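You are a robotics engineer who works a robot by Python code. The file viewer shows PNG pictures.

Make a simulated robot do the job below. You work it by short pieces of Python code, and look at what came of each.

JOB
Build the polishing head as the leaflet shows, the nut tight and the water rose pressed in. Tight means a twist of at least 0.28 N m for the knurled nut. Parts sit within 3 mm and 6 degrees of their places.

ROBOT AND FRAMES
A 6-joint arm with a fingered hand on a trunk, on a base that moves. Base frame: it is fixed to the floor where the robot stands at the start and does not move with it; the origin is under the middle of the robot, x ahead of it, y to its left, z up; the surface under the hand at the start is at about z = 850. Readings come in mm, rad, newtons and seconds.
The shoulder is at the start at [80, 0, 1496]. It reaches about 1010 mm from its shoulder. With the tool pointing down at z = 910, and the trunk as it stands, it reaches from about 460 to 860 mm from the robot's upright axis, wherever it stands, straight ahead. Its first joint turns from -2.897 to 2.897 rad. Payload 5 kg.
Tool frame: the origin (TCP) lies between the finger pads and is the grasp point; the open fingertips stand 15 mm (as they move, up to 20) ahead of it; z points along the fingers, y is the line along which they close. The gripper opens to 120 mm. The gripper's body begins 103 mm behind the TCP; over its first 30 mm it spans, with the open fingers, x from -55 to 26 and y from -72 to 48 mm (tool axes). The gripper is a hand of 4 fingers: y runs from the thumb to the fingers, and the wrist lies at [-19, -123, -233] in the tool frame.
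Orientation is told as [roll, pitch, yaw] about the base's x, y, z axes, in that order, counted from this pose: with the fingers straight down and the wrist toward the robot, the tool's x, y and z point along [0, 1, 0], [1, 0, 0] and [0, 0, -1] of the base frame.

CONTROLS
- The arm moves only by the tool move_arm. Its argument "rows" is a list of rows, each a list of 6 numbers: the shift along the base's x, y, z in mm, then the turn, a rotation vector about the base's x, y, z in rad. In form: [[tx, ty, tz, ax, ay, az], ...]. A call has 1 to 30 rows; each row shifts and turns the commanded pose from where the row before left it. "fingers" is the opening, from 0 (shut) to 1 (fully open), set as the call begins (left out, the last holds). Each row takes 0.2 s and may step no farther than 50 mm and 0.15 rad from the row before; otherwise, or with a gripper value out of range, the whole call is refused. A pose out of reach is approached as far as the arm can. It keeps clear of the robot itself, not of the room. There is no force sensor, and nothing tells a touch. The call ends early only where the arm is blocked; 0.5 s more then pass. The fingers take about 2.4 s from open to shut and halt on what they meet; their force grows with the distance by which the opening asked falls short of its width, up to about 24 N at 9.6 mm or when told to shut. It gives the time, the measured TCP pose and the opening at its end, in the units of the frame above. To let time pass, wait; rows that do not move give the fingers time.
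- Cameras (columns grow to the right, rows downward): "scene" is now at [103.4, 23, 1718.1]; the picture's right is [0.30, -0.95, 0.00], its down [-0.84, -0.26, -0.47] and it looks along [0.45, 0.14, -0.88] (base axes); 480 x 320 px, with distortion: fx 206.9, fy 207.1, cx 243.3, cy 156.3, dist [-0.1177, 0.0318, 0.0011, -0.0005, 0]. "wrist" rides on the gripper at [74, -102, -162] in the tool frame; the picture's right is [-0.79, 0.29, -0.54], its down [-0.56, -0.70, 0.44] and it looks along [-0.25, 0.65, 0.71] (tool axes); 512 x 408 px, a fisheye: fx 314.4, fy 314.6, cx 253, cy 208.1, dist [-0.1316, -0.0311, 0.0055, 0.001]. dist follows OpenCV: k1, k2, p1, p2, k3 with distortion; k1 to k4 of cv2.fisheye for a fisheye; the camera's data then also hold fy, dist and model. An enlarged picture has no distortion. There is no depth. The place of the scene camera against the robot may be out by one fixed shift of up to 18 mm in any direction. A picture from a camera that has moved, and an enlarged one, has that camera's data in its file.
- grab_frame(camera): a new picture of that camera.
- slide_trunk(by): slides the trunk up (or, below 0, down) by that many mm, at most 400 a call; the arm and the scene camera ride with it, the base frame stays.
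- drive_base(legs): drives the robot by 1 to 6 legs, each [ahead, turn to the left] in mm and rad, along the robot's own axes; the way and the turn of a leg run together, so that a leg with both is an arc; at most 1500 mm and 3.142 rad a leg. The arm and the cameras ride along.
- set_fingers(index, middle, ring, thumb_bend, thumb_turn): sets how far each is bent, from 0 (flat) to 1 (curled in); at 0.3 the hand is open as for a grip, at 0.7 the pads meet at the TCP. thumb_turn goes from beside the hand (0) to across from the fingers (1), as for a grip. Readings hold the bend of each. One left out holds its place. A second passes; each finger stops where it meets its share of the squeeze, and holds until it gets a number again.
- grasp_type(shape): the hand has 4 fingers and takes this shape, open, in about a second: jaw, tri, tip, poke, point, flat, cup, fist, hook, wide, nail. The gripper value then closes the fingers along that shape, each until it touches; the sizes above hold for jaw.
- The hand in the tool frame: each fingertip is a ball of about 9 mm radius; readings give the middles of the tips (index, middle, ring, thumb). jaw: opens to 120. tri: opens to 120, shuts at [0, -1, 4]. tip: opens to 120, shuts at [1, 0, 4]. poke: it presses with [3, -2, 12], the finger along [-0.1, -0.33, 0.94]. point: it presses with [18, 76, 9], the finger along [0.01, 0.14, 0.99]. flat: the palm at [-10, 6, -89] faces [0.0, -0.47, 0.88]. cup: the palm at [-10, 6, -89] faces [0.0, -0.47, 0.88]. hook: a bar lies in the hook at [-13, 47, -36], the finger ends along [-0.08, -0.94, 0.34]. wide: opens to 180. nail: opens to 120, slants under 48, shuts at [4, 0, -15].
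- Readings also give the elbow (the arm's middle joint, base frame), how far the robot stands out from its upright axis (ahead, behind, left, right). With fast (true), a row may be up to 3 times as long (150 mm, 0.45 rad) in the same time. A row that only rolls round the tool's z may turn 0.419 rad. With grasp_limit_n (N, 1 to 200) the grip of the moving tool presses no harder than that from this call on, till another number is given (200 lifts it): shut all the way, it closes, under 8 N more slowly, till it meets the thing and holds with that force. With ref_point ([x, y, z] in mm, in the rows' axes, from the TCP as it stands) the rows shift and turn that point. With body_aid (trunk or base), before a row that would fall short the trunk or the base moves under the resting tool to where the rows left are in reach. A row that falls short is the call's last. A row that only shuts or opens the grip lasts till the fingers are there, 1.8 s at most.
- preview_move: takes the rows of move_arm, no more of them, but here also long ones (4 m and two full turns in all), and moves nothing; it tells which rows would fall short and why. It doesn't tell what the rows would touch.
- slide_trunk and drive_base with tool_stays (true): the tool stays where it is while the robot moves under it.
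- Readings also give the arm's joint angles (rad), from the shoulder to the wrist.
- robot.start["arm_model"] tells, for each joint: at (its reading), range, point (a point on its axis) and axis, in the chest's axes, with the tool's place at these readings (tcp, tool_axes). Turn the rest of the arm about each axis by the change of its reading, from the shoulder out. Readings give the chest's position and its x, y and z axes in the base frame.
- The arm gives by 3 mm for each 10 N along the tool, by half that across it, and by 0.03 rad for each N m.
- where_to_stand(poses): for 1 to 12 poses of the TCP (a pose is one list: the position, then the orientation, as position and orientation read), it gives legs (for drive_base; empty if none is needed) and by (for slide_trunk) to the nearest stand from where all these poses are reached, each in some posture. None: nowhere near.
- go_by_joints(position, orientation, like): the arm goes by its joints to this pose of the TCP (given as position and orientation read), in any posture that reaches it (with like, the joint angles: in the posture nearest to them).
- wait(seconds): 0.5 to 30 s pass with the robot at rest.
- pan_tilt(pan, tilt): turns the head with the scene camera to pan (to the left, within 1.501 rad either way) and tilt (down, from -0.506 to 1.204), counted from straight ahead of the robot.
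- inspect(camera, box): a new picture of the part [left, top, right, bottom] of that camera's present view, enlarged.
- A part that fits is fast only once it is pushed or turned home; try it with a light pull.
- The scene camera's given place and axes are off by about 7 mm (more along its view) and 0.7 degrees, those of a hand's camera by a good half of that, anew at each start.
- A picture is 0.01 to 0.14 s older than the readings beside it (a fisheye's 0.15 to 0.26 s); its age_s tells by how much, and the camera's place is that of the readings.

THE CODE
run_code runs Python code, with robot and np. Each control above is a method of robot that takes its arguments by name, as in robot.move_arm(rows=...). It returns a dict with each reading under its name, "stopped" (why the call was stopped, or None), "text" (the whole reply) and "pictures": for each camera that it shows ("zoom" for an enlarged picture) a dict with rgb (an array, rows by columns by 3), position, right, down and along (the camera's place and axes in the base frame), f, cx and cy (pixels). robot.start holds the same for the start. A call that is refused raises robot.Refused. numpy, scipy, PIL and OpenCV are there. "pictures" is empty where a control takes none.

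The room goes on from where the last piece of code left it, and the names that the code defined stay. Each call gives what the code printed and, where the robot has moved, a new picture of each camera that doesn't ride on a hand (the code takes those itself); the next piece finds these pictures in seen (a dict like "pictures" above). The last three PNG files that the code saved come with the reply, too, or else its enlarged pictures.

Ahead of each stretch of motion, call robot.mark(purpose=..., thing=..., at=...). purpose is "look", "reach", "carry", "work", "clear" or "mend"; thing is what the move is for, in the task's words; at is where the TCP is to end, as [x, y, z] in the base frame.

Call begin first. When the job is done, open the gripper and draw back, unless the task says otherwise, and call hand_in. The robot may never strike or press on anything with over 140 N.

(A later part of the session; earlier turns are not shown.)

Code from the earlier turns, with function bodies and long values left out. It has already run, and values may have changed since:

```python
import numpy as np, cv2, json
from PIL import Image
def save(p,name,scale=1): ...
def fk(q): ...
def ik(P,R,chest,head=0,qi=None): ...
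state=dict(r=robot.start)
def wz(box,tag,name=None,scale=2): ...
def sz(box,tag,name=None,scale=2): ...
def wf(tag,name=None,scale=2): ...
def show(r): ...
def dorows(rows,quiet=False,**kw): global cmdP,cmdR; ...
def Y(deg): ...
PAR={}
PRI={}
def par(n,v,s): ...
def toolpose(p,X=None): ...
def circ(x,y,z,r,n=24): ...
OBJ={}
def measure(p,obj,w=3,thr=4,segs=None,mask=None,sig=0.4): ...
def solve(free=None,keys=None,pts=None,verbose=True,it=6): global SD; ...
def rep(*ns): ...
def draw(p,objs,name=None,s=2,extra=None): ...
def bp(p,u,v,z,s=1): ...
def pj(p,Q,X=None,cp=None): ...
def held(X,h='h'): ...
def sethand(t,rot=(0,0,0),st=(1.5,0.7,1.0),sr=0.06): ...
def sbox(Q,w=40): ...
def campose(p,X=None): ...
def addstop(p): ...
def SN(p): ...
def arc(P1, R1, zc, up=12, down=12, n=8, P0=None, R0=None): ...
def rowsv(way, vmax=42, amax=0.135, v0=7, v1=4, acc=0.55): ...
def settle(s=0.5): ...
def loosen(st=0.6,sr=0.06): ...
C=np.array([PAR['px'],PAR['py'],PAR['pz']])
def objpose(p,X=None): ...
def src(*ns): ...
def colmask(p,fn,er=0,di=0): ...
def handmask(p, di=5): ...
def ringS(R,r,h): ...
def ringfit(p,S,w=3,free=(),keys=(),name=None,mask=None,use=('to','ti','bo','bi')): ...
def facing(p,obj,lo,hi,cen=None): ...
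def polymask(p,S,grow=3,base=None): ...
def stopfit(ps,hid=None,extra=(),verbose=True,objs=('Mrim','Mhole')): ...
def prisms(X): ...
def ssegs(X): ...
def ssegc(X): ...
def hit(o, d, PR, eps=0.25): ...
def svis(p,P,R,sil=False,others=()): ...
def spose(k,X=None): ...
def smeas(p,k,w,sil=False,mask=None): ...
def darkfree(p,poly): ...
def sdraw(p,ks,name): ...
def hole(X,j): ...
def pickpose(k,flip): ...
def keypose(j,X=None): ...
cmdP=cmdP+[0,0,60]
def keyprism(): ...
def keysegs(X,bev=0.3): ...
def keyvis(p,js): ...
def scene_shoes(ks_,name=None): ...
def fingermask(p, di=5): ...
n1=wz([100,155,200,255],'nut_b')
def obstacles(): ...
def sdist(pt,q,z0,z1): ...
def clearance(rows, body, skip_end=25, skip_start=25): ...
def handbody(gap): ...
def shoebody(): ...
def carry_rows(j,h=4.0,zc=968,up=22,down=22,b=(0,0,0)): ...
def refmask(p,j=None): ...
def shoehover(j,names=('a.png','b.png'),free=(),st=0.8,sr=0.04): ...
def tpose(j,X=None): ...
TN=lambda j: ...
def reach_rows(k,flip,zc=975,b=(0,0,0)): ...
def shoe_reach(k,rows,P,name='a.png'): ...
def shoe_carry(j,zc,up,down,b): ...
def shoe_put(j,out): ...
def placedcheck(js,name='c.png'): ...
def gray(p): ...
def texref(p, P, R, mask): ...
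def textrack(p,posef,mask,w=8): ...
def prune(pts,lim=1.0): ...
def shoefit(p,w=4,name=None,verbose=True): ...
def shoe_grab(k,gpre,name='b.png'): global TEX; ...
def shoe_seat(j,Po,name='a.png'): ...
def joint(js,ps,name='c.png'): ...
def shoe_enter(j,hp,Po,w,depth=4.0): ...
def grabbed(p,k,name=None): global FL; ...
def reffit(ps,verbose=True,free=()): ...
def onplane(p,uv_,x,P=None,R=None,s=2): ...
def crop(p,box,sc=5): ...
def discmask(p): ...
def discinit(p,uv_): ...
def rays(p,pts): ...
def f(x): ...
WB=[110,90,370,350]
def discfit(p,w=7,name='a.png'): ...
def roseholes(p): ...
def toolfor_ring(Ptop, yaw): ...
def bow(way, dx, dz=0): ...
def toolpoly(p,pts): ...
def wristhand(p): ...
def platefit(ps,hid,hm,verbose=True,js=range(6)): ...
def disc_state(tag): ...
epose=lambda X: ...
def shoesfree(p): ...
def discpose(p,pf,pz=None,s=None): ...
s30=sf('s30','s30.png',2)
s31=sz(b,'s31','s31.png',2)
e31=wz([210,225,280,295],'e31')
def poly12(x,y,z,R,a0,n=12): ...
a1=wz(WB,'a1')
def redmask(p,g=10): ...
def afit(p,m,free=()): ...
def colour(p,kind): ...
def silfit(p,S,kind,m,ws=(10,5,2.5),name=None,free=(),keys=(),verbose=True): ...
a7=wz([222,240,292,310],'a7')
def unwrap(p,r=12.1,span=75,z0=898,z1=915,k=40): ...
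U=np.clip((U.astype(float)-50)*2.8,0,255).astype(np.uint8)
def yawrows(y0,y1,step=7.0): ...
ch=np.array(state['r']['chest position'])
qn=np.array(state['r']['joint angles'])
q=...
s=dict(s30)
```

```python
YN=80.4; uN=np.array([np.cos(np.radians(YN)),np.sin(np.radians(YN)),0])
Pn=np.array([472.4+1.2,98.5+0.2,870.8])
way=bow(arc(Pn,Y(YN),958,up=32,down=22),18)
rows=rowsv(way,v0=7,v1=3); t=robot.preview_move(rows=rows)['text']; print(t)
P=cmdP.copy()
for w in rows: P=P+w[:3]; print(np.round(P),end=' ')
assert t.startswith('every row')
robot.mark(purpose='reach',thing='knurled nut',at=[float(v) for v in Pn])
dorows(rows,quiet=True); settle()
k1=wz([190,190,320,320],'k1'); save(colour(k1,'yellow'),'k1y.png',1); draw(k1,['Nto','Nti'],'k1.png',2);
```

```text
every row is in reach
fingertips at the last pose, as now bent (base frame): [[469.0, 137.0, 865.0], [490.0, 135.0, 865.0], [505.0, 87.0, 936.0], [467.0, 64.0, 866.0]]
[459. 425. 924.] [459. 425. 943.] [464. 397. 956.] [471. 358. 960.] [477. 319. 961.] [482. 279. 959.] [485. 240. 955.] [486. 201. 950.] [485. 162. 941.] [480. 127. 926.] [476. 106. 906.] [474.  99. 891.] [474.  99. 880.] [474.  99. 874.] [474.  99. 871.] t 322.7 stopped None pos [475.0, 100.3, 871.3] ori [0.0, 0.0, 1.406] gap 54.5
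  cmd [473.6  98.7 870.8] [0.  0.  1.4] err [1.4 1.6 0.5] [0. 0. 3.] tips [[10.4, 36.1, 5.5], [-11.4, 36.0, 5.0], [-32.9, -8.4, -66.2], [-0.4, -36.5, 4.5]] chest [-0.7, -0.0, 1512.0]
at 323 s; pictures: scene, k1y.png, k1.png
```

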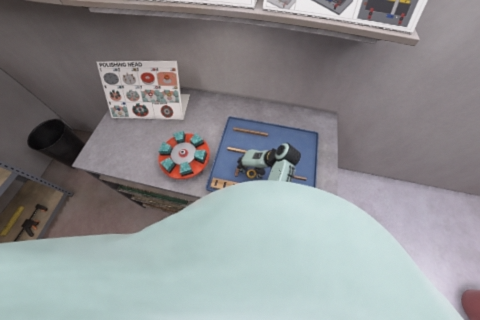

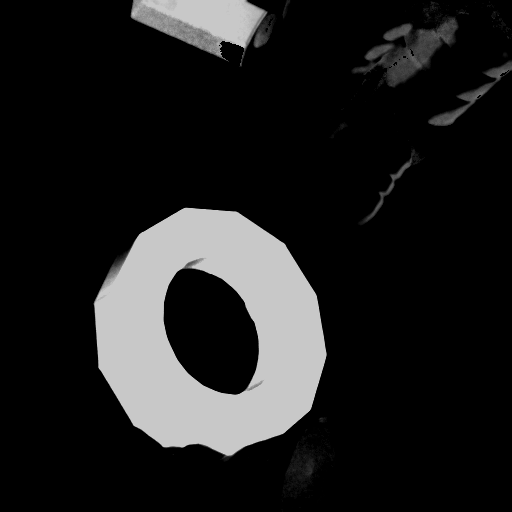

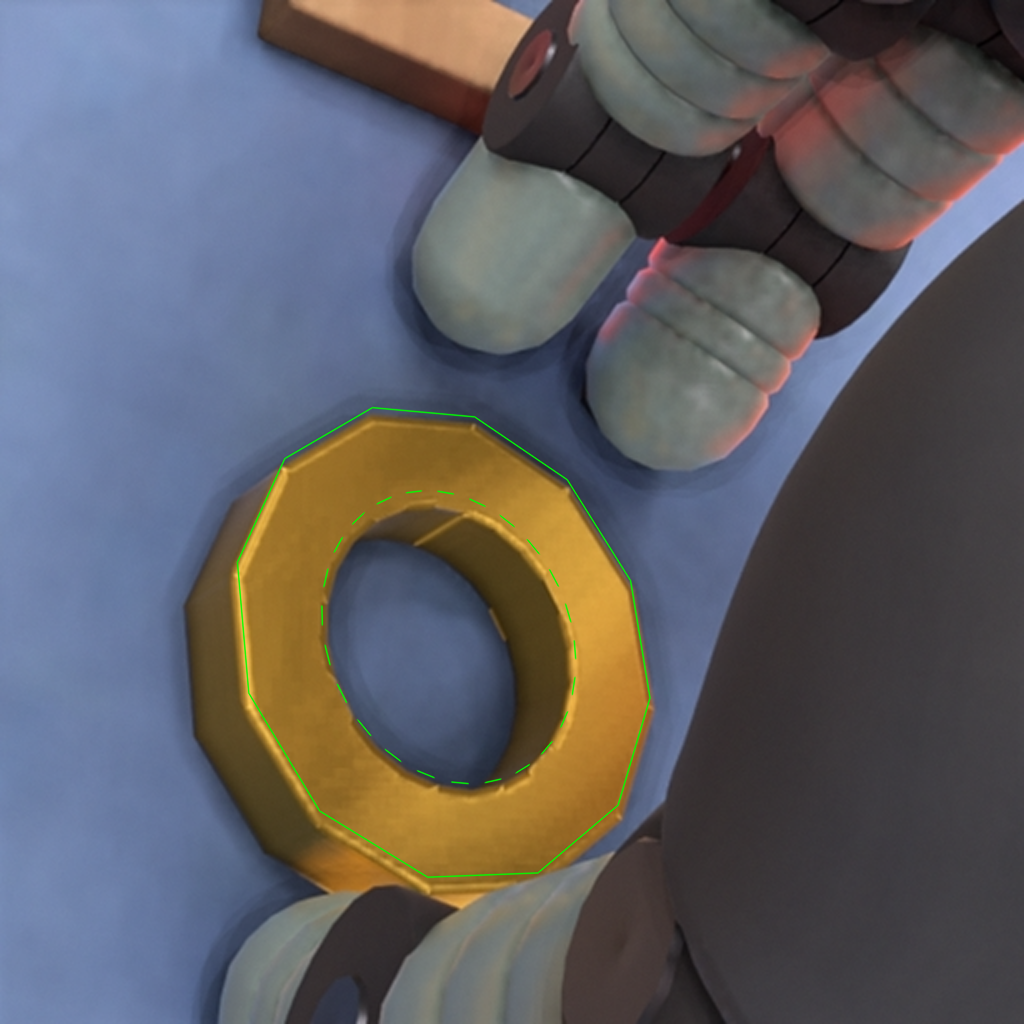

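```python
FL=Y(0).T
NS=dict(to=poly12(0,0,0,22.0,np.radians(15)),bo=poly12(0,0,-10,22.0,np.radians(15)),ti=circ(0,0,0,12.6,24),bi=circ(0,0,-10,12.6,24))
addstop(k1); P,R=toolpose(k1); sethand(R.T@(np.array([472.4,98.5,865.9])-P),(0,0,0),st=(2,2,2),sr=0.03)
mk=darkfree(k1,[(315,1024),(320,880),(400,875),(470,890),(560,855),(640,830),(640,1024)])
silfit(k1,NS,'yellow',mk,name='k1.png'); print(objpose(k1)[0],toolpose(k1)[0])
```

```text
k1/h_to:21,0.98 k1/h_ti:9,0.36 k1/h_bo:14,0.56 k1/h_bi:8,1.16
hx=-0.28(0.07)  hy=-0.34(0.11)  hz=9.68(0.20)  ha=-0.0339(0.0030)  hb=-0.0159(0.0039)  hc=0.0135(0.0085)
[474.85  99.81 861.36] [474.63 100.19 871.04]
at 323 s; pictures: k1.png
```

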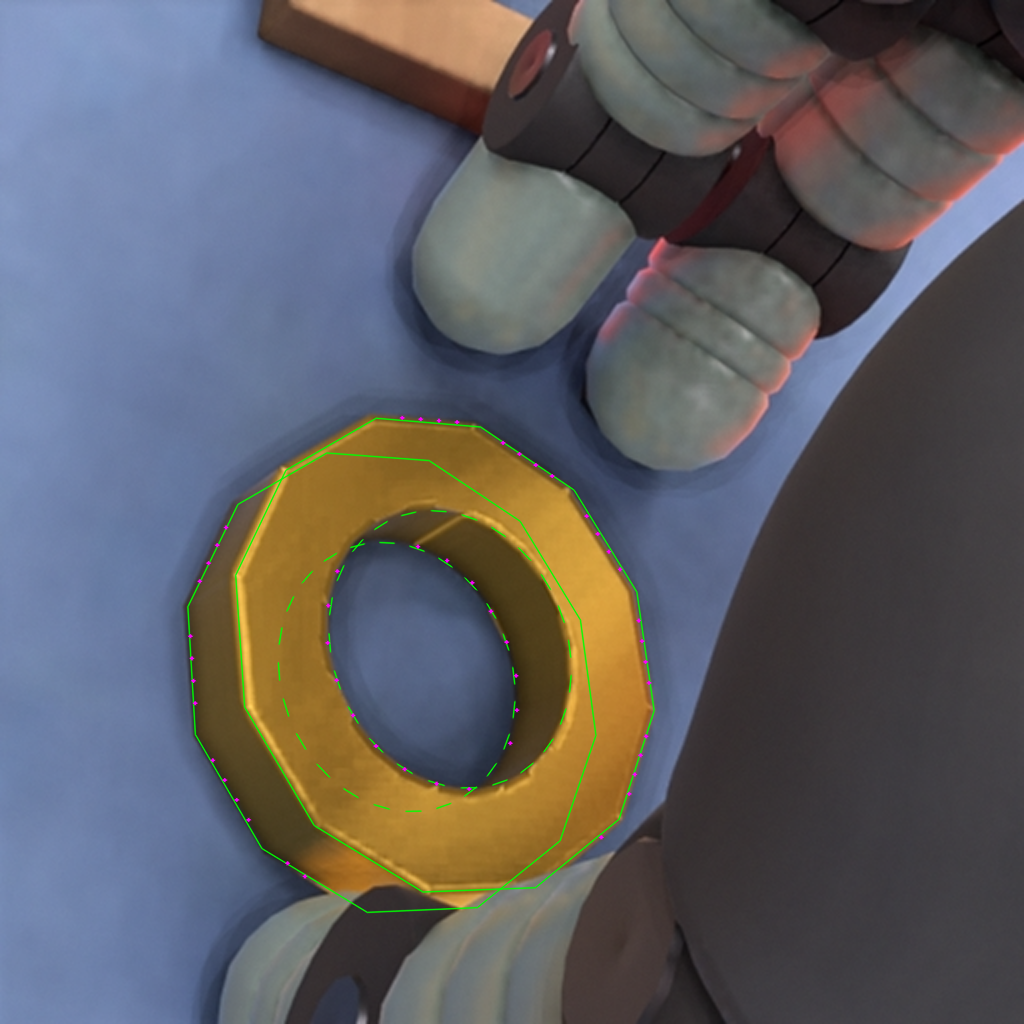

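```python
par('Ne',0.2,0.4); par('NR',21.7,0.5); par('Nr',12.6,0.4); par('Nh',10,0.3); par('Nx',472.4,1); par('Ny',98.5,1)
OBJ['Nto']=lambda X: poly12(X['Nx'],X['Ny'],855.9+X['Nh']-X['Ne'],X['NR'],X['Na'])
OBJ['Nbo']=lambda X: poly12(X['Nx'],X['Ny'],855.9+X['Ne'],X['NR'],X['Na'])
OBJ['Nti']=lambda X: circ(X['Nx'],X['Ny'],855.9+X['Nh']-X['Ne'],X['Nr'])
OBJ['Nbi']=lambda X: circ(X['Nx'],X['Ny'],855.9+X['Ne'],X['Nr'])
qs=[(colour(n1,'yellow'),None),(colour(k1,'yellow'),mk)]
for w in (9,5,3):
    ks=[]
    for q,m in qs:
        for o,lo,hi in (('Nto',-1,-0.1),('Nbo',0.15,1),('Nti',0.3,1),('Nbi',-1,-0.5)):
            measure(q,o,w=w,mask=m,segs=facing(q,o,lo,hi),thr=15); ks.append((q['i'],o))
    solve(['Nx','Ny','Nh','Ne','NR','Nr','Na']+SN(k1)+SN(n1),ks,[],verbose=w<4)
rep('Nx','Ny','Nh','Ne','NR','Nr','Na'); rep(*SN(k1)); rep(*SN(n1))
e=PAR['Ne']; h=PAR['Nh']
NS=dict(to=poly12(0,0,-e,PAR['NR'],np.radians(15)),bo=poly12(0,0,-h+e,PAR['NR'],np.radians(15)),ti=circ(0,0,-e,PAR['Nr'],24),bi=circ(0,0,-h+e,PAR['Nr'],24))
P,R=toolpose(k1); print(R.T@(np.array([PAR['Nx'],PAR['Ny'],855.9+h])-P))
sethand(R.T@(np.array([PAR['Nx'],PAR['Ny'],855.9+h])-P),(0,0,0),st=(2,2,2),sr=0.05)
silfit(k1,NS,'yellow',mk,name='k1.png')
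```

```text
nut_b/Nto:24,0.20 nut_b/Nbo:14,0.25 nut_b/Nti:9,0.25 nut_b/Nbi:9,0.15 k1/Nto:21,0.13 k1/Nbo:14,0.17 k1/Nti:9,0.15 k1/Nbi:9,0.35
Nx=472.81(0.35)  Ny=97.95(0.32)  Nh=9.92(0.28)  Ne=0.52(0.15)  NR=21.86(0.05)  Nr=12.61(0.04)  Na=0.0964(0.0044)
s322.7x=-0.03(0.31)  s322.7y=0.01(0.31)  s322.7z=0.18(0.31)  s322.7a=0.0004(0.0014)  s322.7b=-0.0009(0.0014)  s322.7c=0.0000(0.0016)
s156.6x=-0.06(0.32)  s156.6y=0.11(0.31)  s156.6z=-0.19(0.34)  s156.6a=-0.0002(0.0013)  s156.6b=0.0001(0.0014)  s156.6c=0.0000(0.0015)
[ 1.4  -2.51  5.4 ]
k1/h_to:21,0.13 k1/h_ti:9,0.27 k1/h_bo:14,0.21 k1/h_bi:9,0.22
hx=1.42(0.07)  hy=-2.54(0.10)  hz=5.37(0.17)  ha=0.0000(0.0025)  hb=0.0010(0.0027)  hc=0.0011(0.0067)
at 323 s; pictures: k1.png
```

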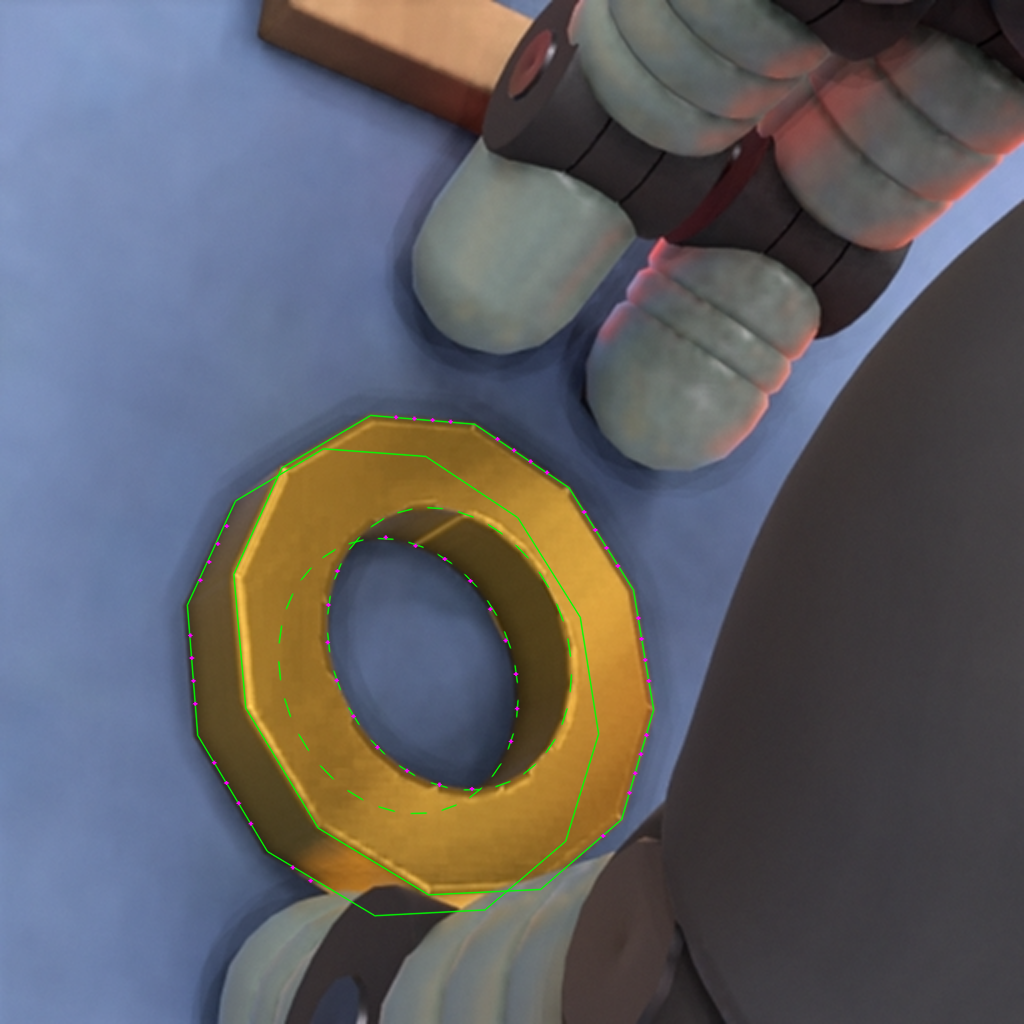

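```python
d=toolpose(k1)[1]@np.array([1.6,-1.2,0]); d[2]=-0.2; print(d)
dorows([[float(d[0]*0.6),float(d[1]*0.6),float(d[2]),0,0,0],[float(d[0]*0.4),float(d[1]*0.4),0,0,0,0],[0]*6,[0]*6],quiet=True,fingers=0.0,grasp_limit_n=13); settle()
k2=wz([190,190,320,320],'k2')
mN=darkfree(k2,[(300,1024),(300,805),(400,785),(480,810),(640,770),(690,760),(690,1024)])&darkfree(k2,[(395,380),(405,420),(480,450),(530,440),(555,470),(590,530),(650,580),(680,560),(600,400)])
sethand((-0.2,-1.2,5.3),(0,0,0),st=(2,2,2),sr=0.06)
silfit(k2,NS,'yellow',mN,name='k2.png'); print(objpose(k2)[0])
```

```text
[-1.77 -0.92 -0.2 ]
t 324.5 stopped None pos [471.2, 97.8, 871.8] ori [0.003, 0.004, 1.406] gap 34.0
  cmd [471.83  97.78 870.6 ] [0.  0.  1.4] err [-0.63  0.02  1.2 ] [-3.  4.  3.] tips [[11.1, 24.6, 5.1], [-10.8, 25.0, 4.2], [-32.6, -7.9, -71.3], [-0.4, -28.2, 4.0]] chest [-0.8, -0.3, 1512.0]
k2/h_to:8,0.11 k2/h_ti:9,0.12 k2/h_bo:12,0.16 k2/h_bi:9,0.33
hx=-0.24(0.09)  hy=-0.98(0.13)  hz=6.24(0.24)  ha=-0.0034(0.0029)  hb=-0.0076(0.0032)  hc=0.0175(0.0093)
[472.25  96.49 866.03]
at 324 s; pictures: scene, k2.png
```

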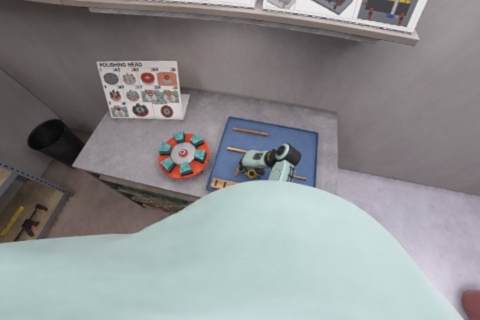

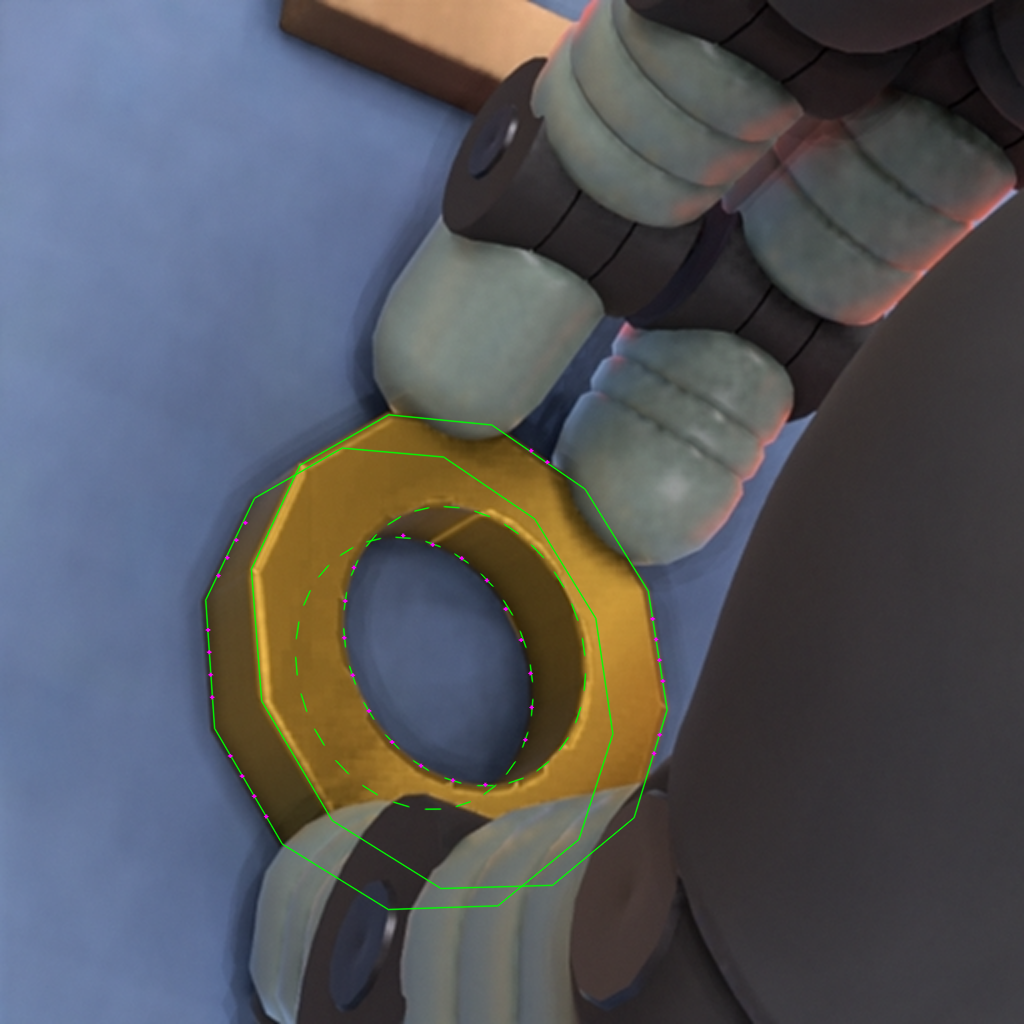

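```python
Y0=140.4
t_,_=held(PAR); Rt=Y(Y0); Pt=np.array([C[0],C[1],913.6+3.5+9.92])-Rt@t_+[-0.3,-1.5,0.2]
way=bow(arc(Pt,Rt,965,up=16,down=14),18)
rows=rowsv(way,v0=5); t=robot.preview_move(rows=rows)['text']; print(t)
P=cmdP.copy()
for w in rows: P=P+w[:3]; print(np.round(P),end=' ')
assert t.startswith('every row')
robot.mark(purpose='carry',thing='knurled nut',at=[float(Pt[0]),float(Pt[1]),926.])
dorows(rows,quiet=True); settle()
k3=wz(WB,'k3','k3.png'); k3f=wf('k3f'); k3z=wz([190,190,320,320],'k3z')
loosen(0.8,0.06); silfit(k3z,NS,'yellow',mN,name='k3z.png')
```

```text
every row is in reach
fingertips at the last pose, as now bent (base frame): [[432.0, 434.0, 928.0], [446.0, 451.0, 929.0], [485.0, 447.0, 1004.0], [481.0, 408.0, 929.0]]
[472.  98. 878.] [473. 100. 892.] [477. 112. 918.] [482. 147. 939.] [484. 186. 952.] [484. 226. 960.] [482. 267. 965.] [477. 308. 967.] [471. 349. 967.] [465. 388. 963.] [460. 413. 957.] [458. 425. 947.] [458. 425. 938.] [458. 425. 933.] t 328.3 stopped None pos [458.4, 425.9, 932.2] ori [0.005, -0.002, 2.451] gap 0.0
  cmd [458.31 425.08 933.46] [0.   0.   2.45] err [ 0.09  0.82 -1.26] [-3.  5.  1.] tips [[10.9, 2.7, 5.1], [-10.6, 2.8, 4.4], [-32.9, -6.0, -77.7], [-0.3, -5.8, 1.4]] chest [-0.4, 0.2, 1512.0]
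Traceback (most recent call last):
  File "code195", line 11, in <module>
    loosen(0.8,0.06); silfit(k3z,NS,'yellow',mN,name='k3z.png')
                      ~~~~~~^^^^^^^^^^^^^^^^^^^^^^^^^^^^^^^^^^^
  File "code183", line 14, in silfit
    solve(HN+list(free),ks+list(keys),[],verbose=verbose and w==ws[-1])
    ~~~~~^^^^^^^^^^^^^^^^^^^^^^^^^^^^^^^^^^^^^^^^^^^^^^^^^^^^^^^^^^^^^^
  File "code11", line 121, in solve
    sig=np.concatenate([np.full(len(o['seg']),o['sig']) for o in obs]+[np.full(2,s) for _,_,_,s in pts])
ValueError: need at least one array to concatenate
at 328 s; pictures: scene, k3.png
```

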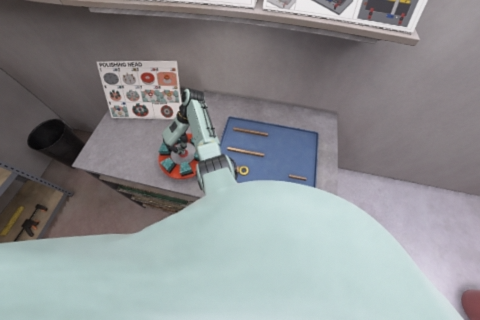

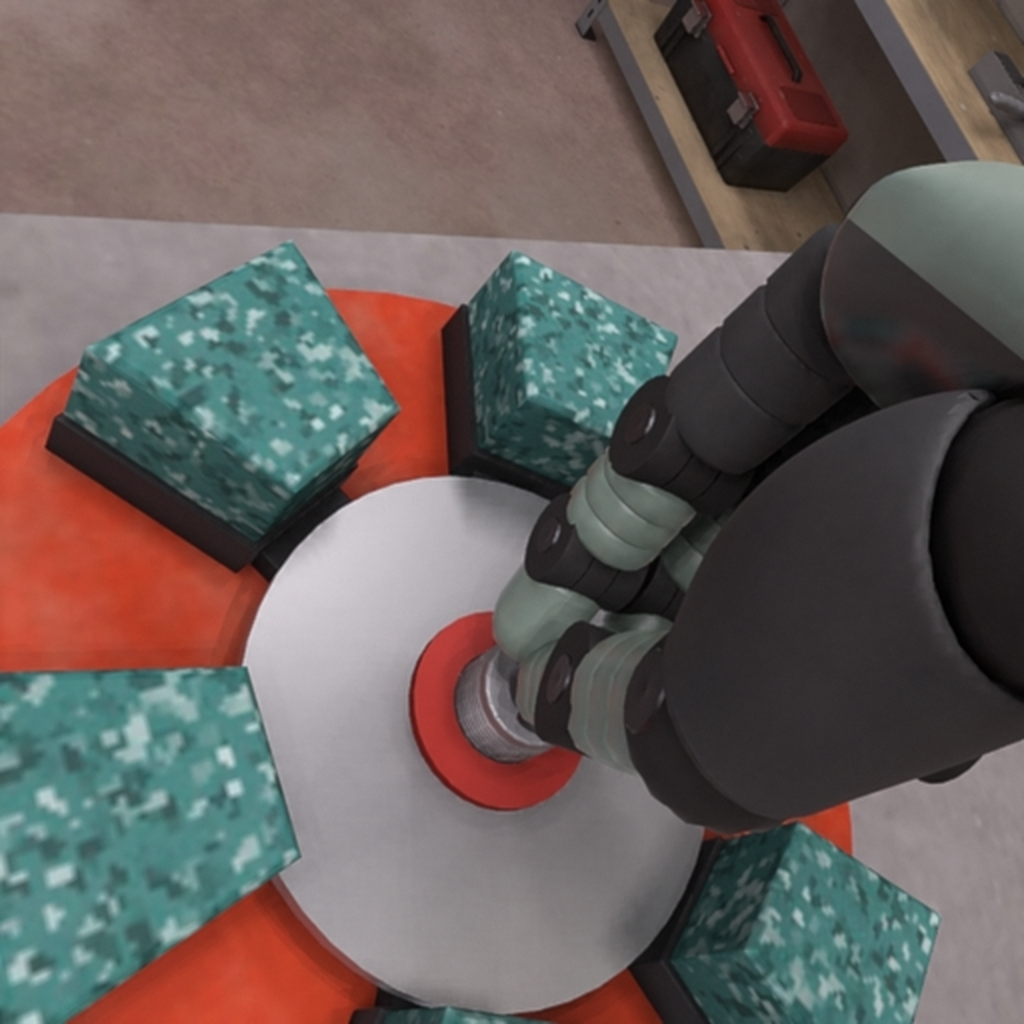

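```python
s33=sz(sbox(np.array([472,120,862.]),30),'s33'); draw(s33,['Nto'],'s33.png',2)
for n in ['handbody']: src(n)
```

```text
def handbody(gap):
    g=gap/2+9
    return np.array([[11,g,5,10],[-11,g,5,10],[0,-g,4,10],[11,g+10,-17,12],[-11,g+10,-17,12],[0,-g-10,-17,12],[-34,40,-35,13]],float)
at 328 s; pictures: s33.png
```

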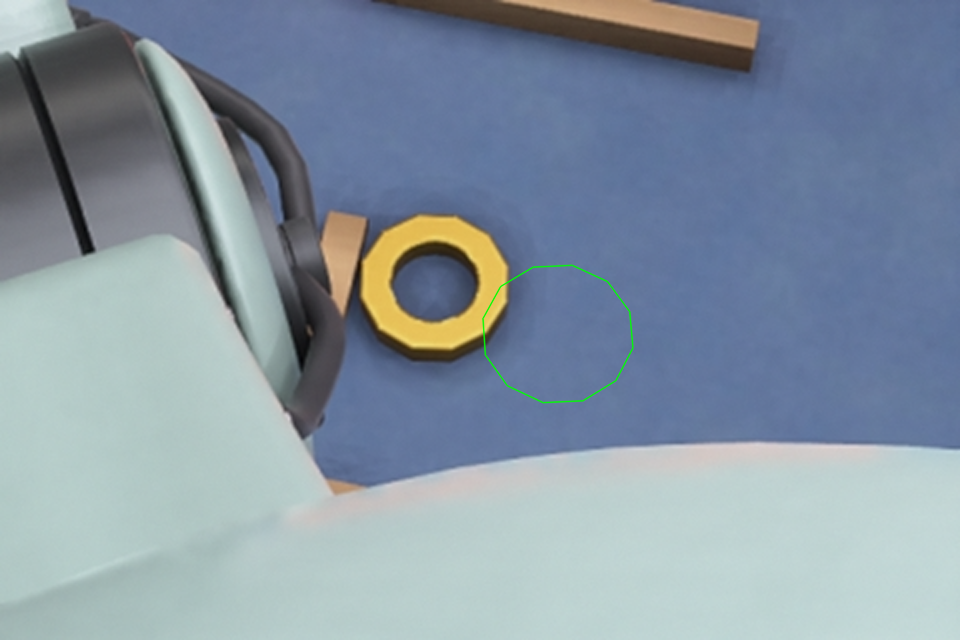

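```python
c=bp(s33,435,282,865.9,2); par('Nx',c[0],2); par('Ny',c[1],2); par('Na',0.1,0.3)
q=colour(s33,'yellow')
for w in (4,2.5,2):
    ks=[]
    for o,lo,hi in (('Nto',-1,-0.1),('Nbo',0.3,1),('Nti',0.3,1)):
        measure(s33,o,w=w,segs=facing(q,o,lo,hi)); ks.append((s33['i'],o))
    solve(['Nx','Ny','Na'],ks,[],verbose=w<2.5)
rep('Nx','Ny','Na'); print('flats at',(np.degrees(PAR['Na'])+15)%30)
draw(s33,['Nto','Nti'],'s33.png',2)
print('rack edge',[np.round(bp(a1,u,v,867.5,2),1) for u,v in [(257,270),(257,600),(257,1000)]])
print('rack edge scene',[np.round(bp(s31,u,v,867.5,2),1) for u,v in [(5,399),(200,440),(400,480)]])
print('far bar',[np.round(bp(s31,u,v,864,2),1) for u,v in [(795,45),(600,12)]])
```

```text
s33/Nto:10,0.11 s33/Nbo:8,0.06 s33/Nti:9,0.27
Nx=477.29(0.06)  Ny=136.42(0.08)  Na=0.01(0.03)
flats at 15.40768891350664
rack edge [array([400. , 256. , 867.5]), array([407.5, 176.9, 867.5]), array([414. , 108.5, 867.5])]
rack edge scene [array([400.2, 251.6, 867.5]), array([405.2, 195. , 867.5]), array([410.9, 137.8, 867.5])]
far bar [array([579.7,  68.6, 864. ]), array([572.9, 127.6, 864. ])]
at 328 s; pictures: s33.png
```

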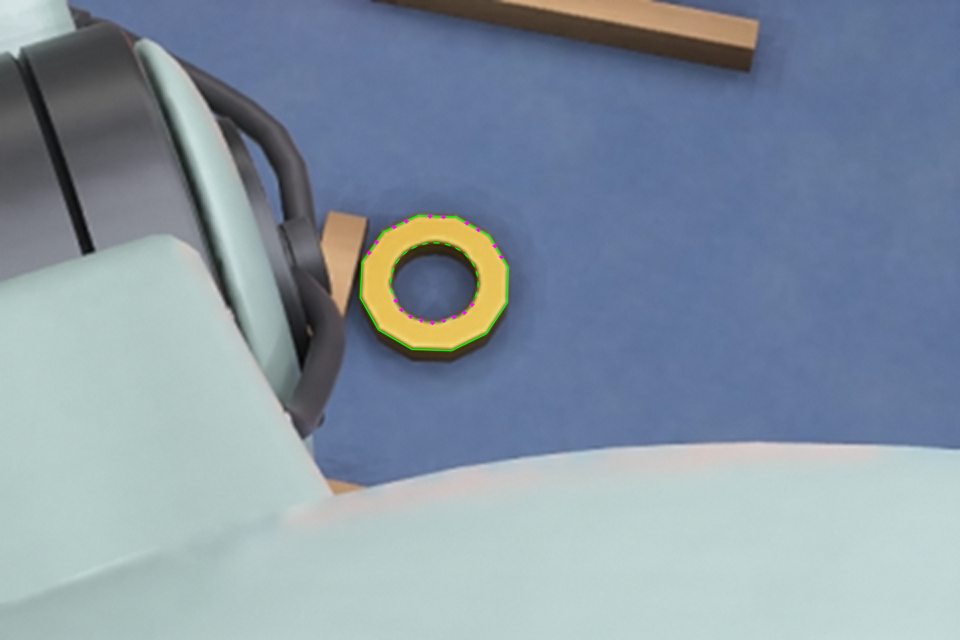

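```python
YN=15.4
Pn=np.array([PAR['Nx']-0.3,PAR['Ny']-1.2,897.])
way=bow(arc(Pn,Y(YN),958,up=16,down=4),30)
rows=rowsv(way); t=robot.preview_move(rows=rows)['text']; print(t)
P=cmdP.copy()
for w in rows: P=P+w[:3]; print(np.round(P),end=' ')
assert t.startswith('every row')
robot.mark(purpose='mend',thing='knurled nut',at=[float(Pn[0]),float(Pn[1]),856.])
dorows(rows,quiet=True,fingers=0.9)
r=robot.grasp_type(shape='nail'); state['r']=r; show(r)
dorows([[0,0,-1.5,0,0,0]]*7,quiet=True,fingers=0.4,grasp_limit_n=5); settle()
k4=wz(WB,'k4','k4.png'); s34=sz(sbox(np.array([472,136,880.]),40),'s34','s34.png')
```

```text
every row is in reach
fingertips at the last pose, as now bent (base frame): [[478.0, 148.0, 892.0], [483.0, 127.0, 893.0], [480.0, 103.0, 974.0], [471.0, 135.0, 895.0]]
[458. 425. 943.] [460. 419. 953.] [465. 403. 957.] [470. 385. 959.] [476. 368. 960.] [481. 350. 960.] [486. 332. 961.] [489. 315. 960.] [493. 297. 959.] [496. 280. 958.] [498. 262. 956.] [499. 244. 954.] [500. 227. 951.] [498. 210. 947.] [496. 192. 943.] [493. 174. 937.] [488. 157. 928.] [484. 146. 920.] [480. 139. 909.] [477. 136. 902.] [477. 135. 897.] t 333.8 stopped None pos [477.1, 137.1, 897.3] ori [0.003, 0.002, 0.27] gap 114.6
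  cmd [476.99 135.22 897.  ] [0.   0.   0.27] err [0.11 1.88 0.3 ] [2. 3. 1.] tips [[0.2, 67.4, 2.9], [-12.8, -2.7, -51.0], [-32.8, -8.3, -65.0], [-1.3, -69.9, 1.6]] chest [-0.5, -0.0, 1512.0]
t 336.2 stopped None pos [475.9, 136.4, 886.6] ori [0.003, 0.002, 0.27] gap 48.3
  cmd [476.99 135.22 886.5 ] [0.   0.   0.27] err [-1.09  1.18  0.1 ] [2. 3. 1.] tips [[3.2, 33.4, -15.6], [-11.5, -3.2, -55.0], [-32.8, -8.1, -64.9], [1.9, -34.1, -16.3]] chest [-0.5, -0.0, 1512.0]
at 336 s; pictures: scene, k4.png, s34.png
```

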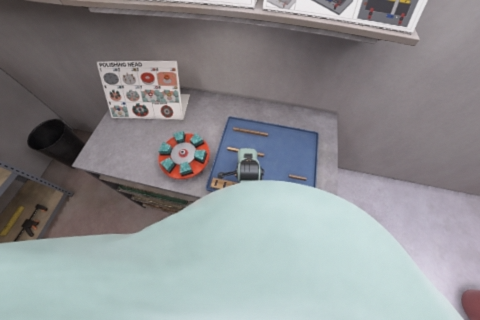

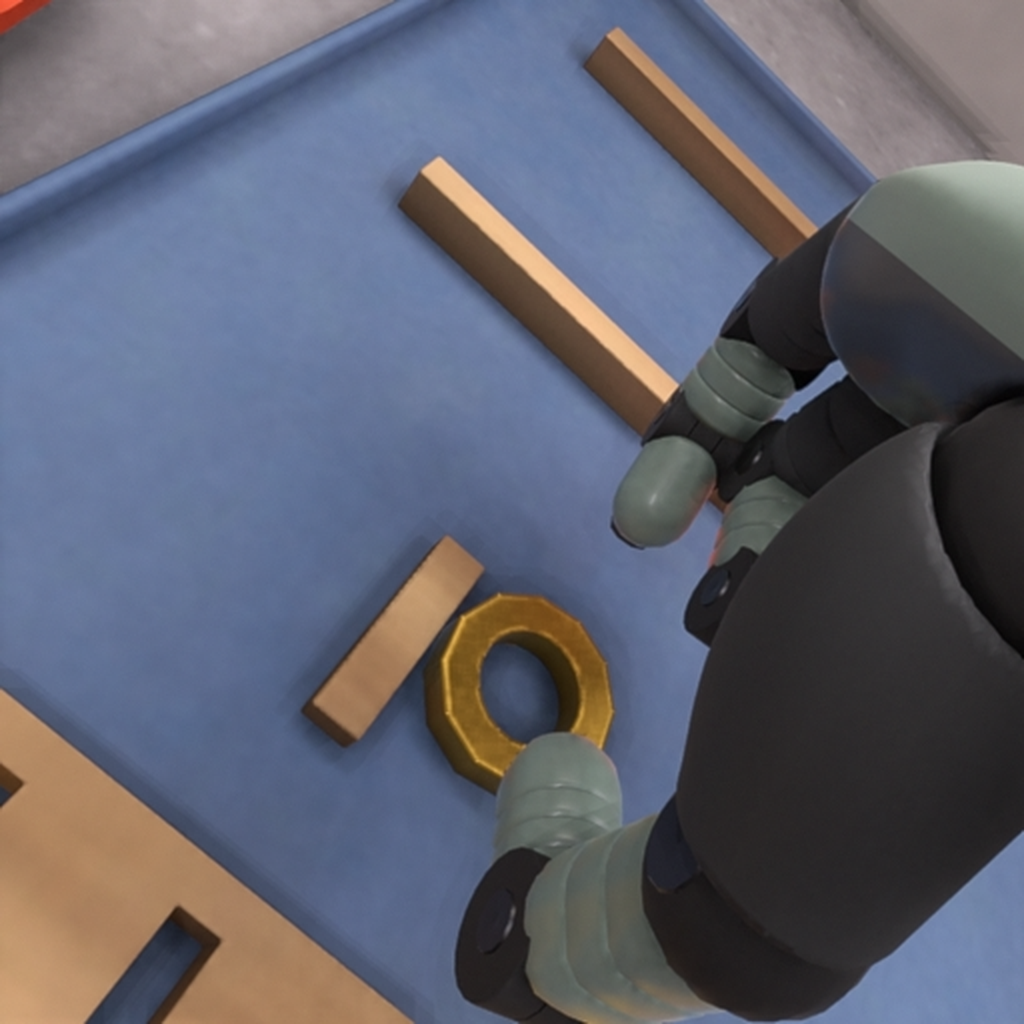

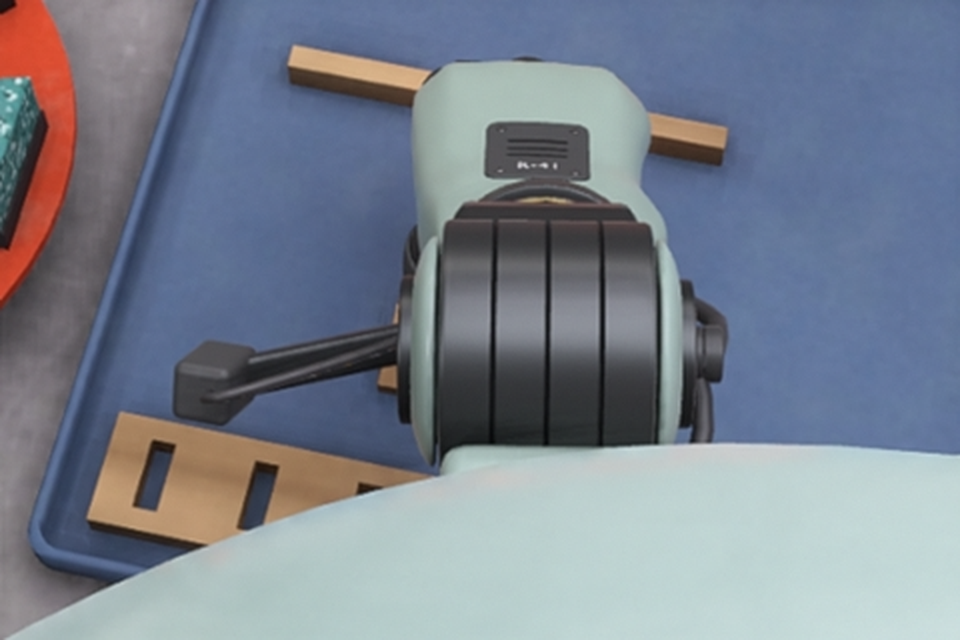

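```python
k4z=wz([200,170,330,300],'k4z','k4z.png')
k4y=wz([200,250,310,360],'k4y','k4y.png')
for nm,uv,xs in (('thumb joint hub',(495,918),(11,13,15)),('thumb joint rim low',(458,960),(9,11,13)),('thumb joint rim back',(500,1008),(9,11,13)),('index nail',(622,540),(3,6)),('mid knuckle hub',(712,592),(-3,0,3)),('mid knuckle rim',(686,615),(-3,0,3)),('index joint rim',(645,438),(11,13))):
    print(nm,[np.round(onplane(k4,uv,x),1).tolist() for x in xs])
addstop(k4); P,R=toolpose(k4); sethand(R.T@(np.array([PAR['Nx'],PAR['Ny'],865.85])-P),(0,0,0),st=(2,2,0.5),sr=0.03); PRI['ha']=(0,0.003); PRI['hb']=(0,0.003)
m=darkfree(k4,[(485,800),(520,735),(570,720),(625,750),(640,830),(490,850)])&darkfree(k4,[(440,520),(500,570),(470,615),(425,665),(350,760),(290,710)])
silfit(k4,NS,'yellow',m,ws=(6,3,2)); print(objpose(k4)[0])
```

```text
thumb joint hub [[11.0, -59.7, -26.0], [13.0, -61.0, -30.4], [15.0, -62.4, -34.7]]
thumb joint rim low [[9.0, -63.7, -14.2], [11.0, -64.8, -18.8], [13.0, -66.0, -23.4]]
thumb joint rim back [[9.0, -70.9, -32.2], [11.0, -71.9, -36.2], [13.0, -72.8, -40.2]]
index nail [[3.0, 25.9, -6.3], [6.0, 20.4, -13.0]]
mid knuckle hub [[-3.0, 2.8, -36.8], [0.0, -1.4, -41.7], [3.0, -5.5, -46.6]]
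mid knuckle rim [[-3.0, 0.4, -30.2], [0.0, -3.7, -35.4], [3.0, -7.7, -40.6]]
index joint rim [[11.0, 43.3, -17.7], [13.0, 38.6, -22.4]]
k4/h_to:14,0.22 k4/h_ti:7,0.26 k4/h_bo:9,0.29 k4/h_bi:8,0.20
hx=-0.88(0.13)  hy=1.02(0.17)  hz=21.88(0.30)  ha=-0.0001(0.0027)  hb=0.0003(0.0027)  hc=-0.0003(0.0173)
[477.34 135.66 864.73]
at 336 s; pictures: k4z.png, k4y.png
```

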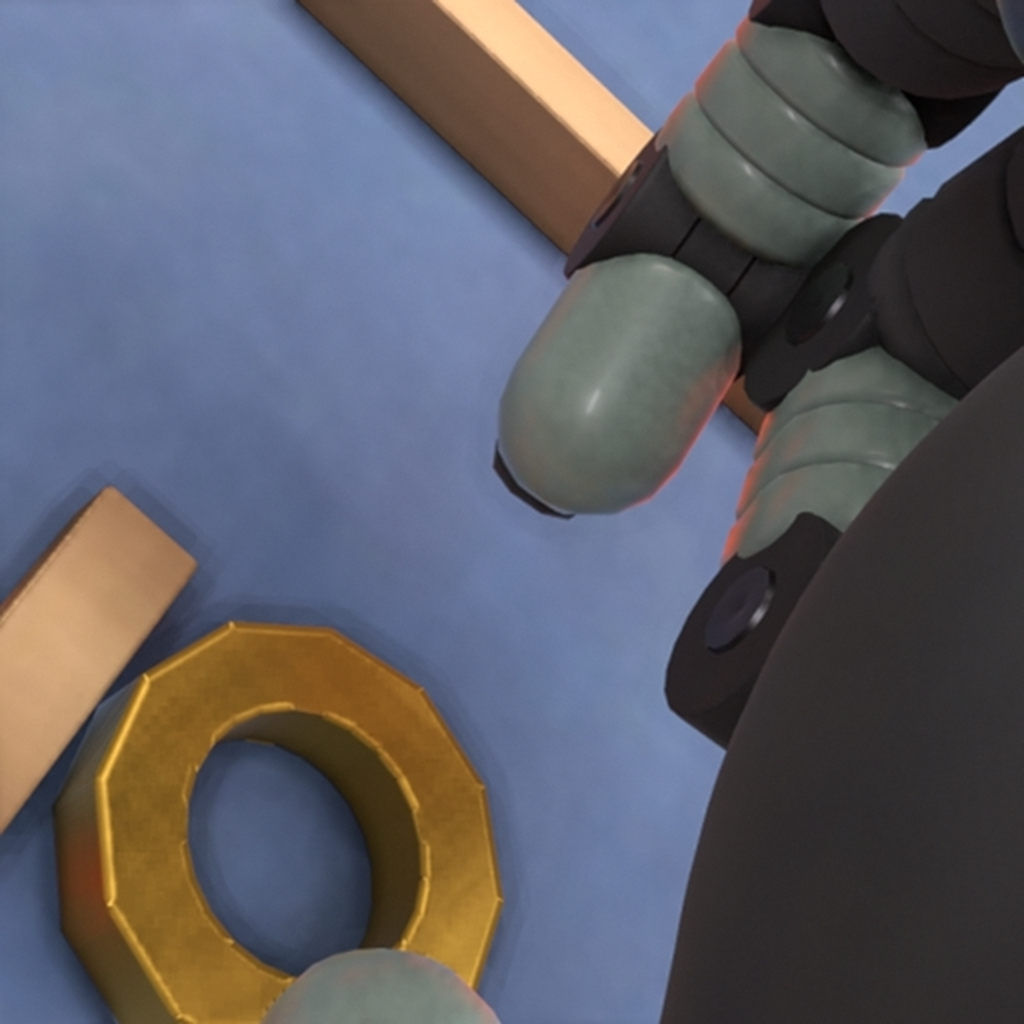

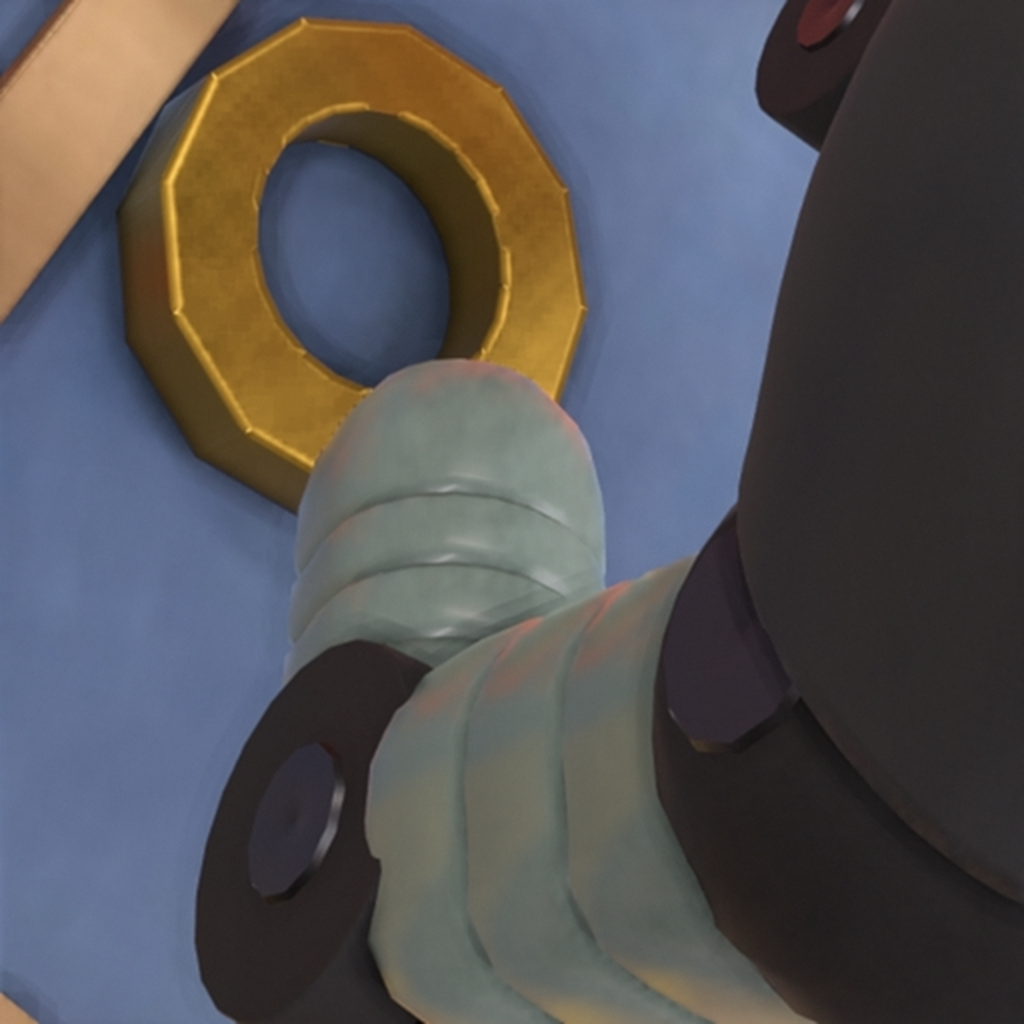

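```python
print([np.round(onplane(k4z,(494,463),x),1).tolist() for x in (6,7,8,9)],[np.round(onplane(k4z,(570,517),x),1).tolist() for x in (0,-1,-2,-3)])
R=toolpose(k4)[1]; d=R@np.array([-3.3,1.2,0]); d[2]=0; print(d)
dz=-35.0
rows=[[d[0]*a,d[1]*a,dz*b,0,0,0] for a,b in ((0.4,0.15),(0.4,0.25),(0.2,0.22),(0,0.17),(0,0.12),(0,0.06),(0,0.03))]
dorows([[float(v) for v in w] for w in rows],quiet=True); settle()
k5=wz([190,170,330,310],'k5','k5.png')
```

```text
[[6.0, 28.6, -5.0], [7.0, 26.7, -7.3], [8.0, 24.7, -9.6], [9.0, 22.8, -12.0]] [[0.0, 23.3, -11.2], [-1.0, 25.0, -9.1], [-2.0, 26.8, -7.1], [-3.0, 28.5, -5.0]]
[ 2.04 -2.86  0.  ]
t 338.4 stopped None pos [479.9, 133.7, 850.9] ori [0.003, 0.004, 0.27] gap 48.3
  cmd [479.03 132.36 851.5 ] [0.   0.   0.27] err [ 0.87  1.34 -0.6 ] [2. 5. 1.] tips [[3.2, 33.4, -15.6], [-12.4, -4.1, -56.2], [-32.8, -8.1, -64.9], [1.3, -34.4, -16.7]] chest [-0.4, -0.0, 1512.0]
at 338 s; pictures: scene, k5.png
```

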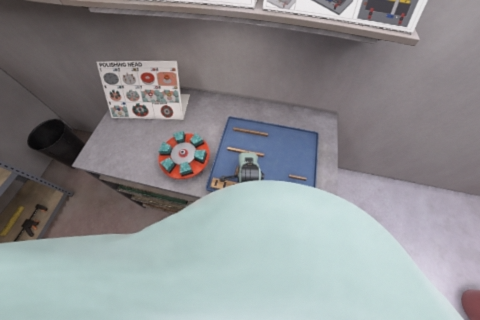

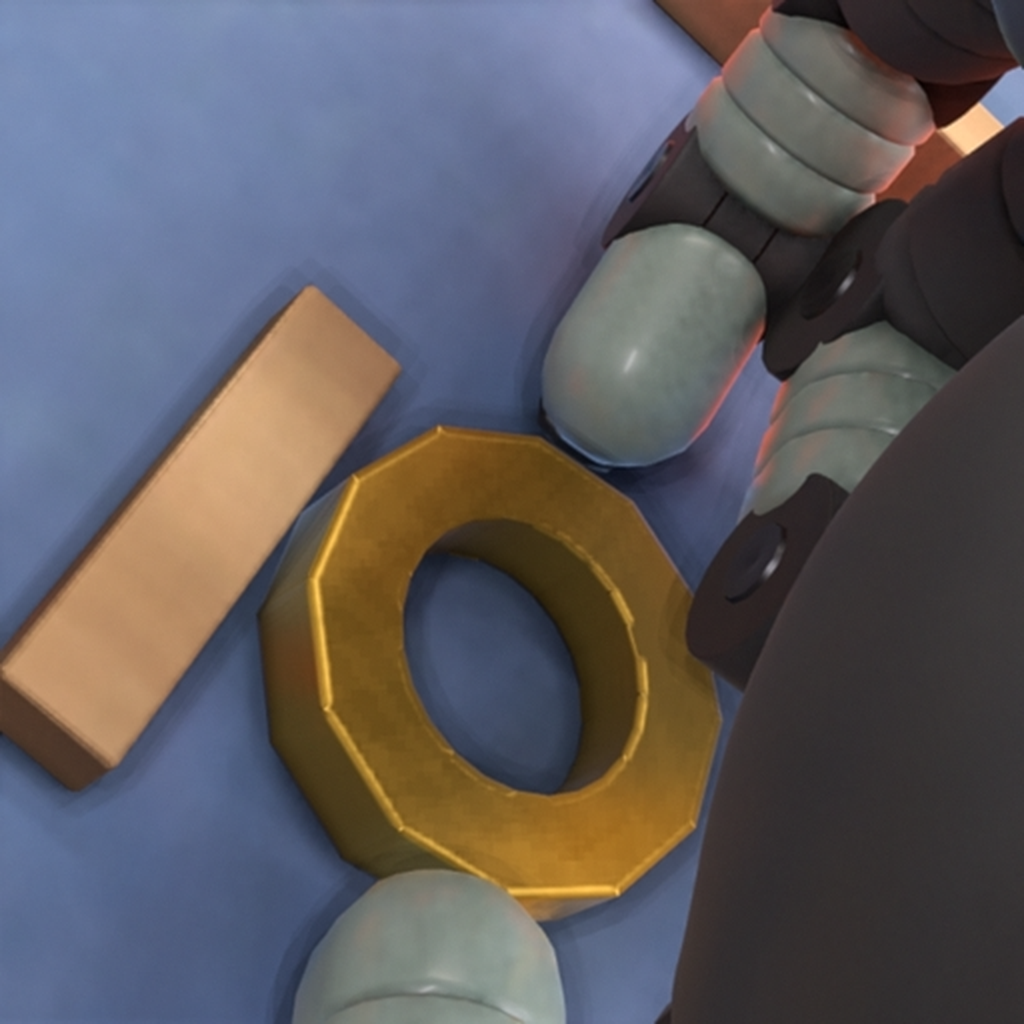

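```python
addstop(k5); sethand((2.4,-0.3,-14.5),(0,0,0),st=(2,2,2),sr=0.03); PRI['ha']=(0,0.005); PRI['hb']=(0,0.005)
m5=darkfree(k5,[(340,900),(375,865),(450,855),(520,885),(550,925),(560,1024),(300,1024)])&darkfree(k5,[(675,590),(740,520),(800,600),(740,700),(690,675)])&darkfree(k5,[(330,400),(400,380),(370,440),(330,480),(275,550),(200,600)])
silfit(k5,NS,'yellow',m5,ws=(9,4,2.5),name='k5.png'); print(objpose(k5)[0],toolpose(k5)[0])
```

```text
k5/h_to:21,0.29 k5/h_ti:9,0.26 k5/h_bo:9,0.04 k5/h_bi:9,0.13
hx=3.50(0.07)  hy=-0.92(0.09)  hz=-14.82(0.14)  ha=0.0025(0.0022)  hb=0.0050(0.0022)  hc=-0.0065(0.0073)
[477.56 136.61 865.63] [479.35 133.52 850.8 ]
at 338 s; pictures: k5.png
```

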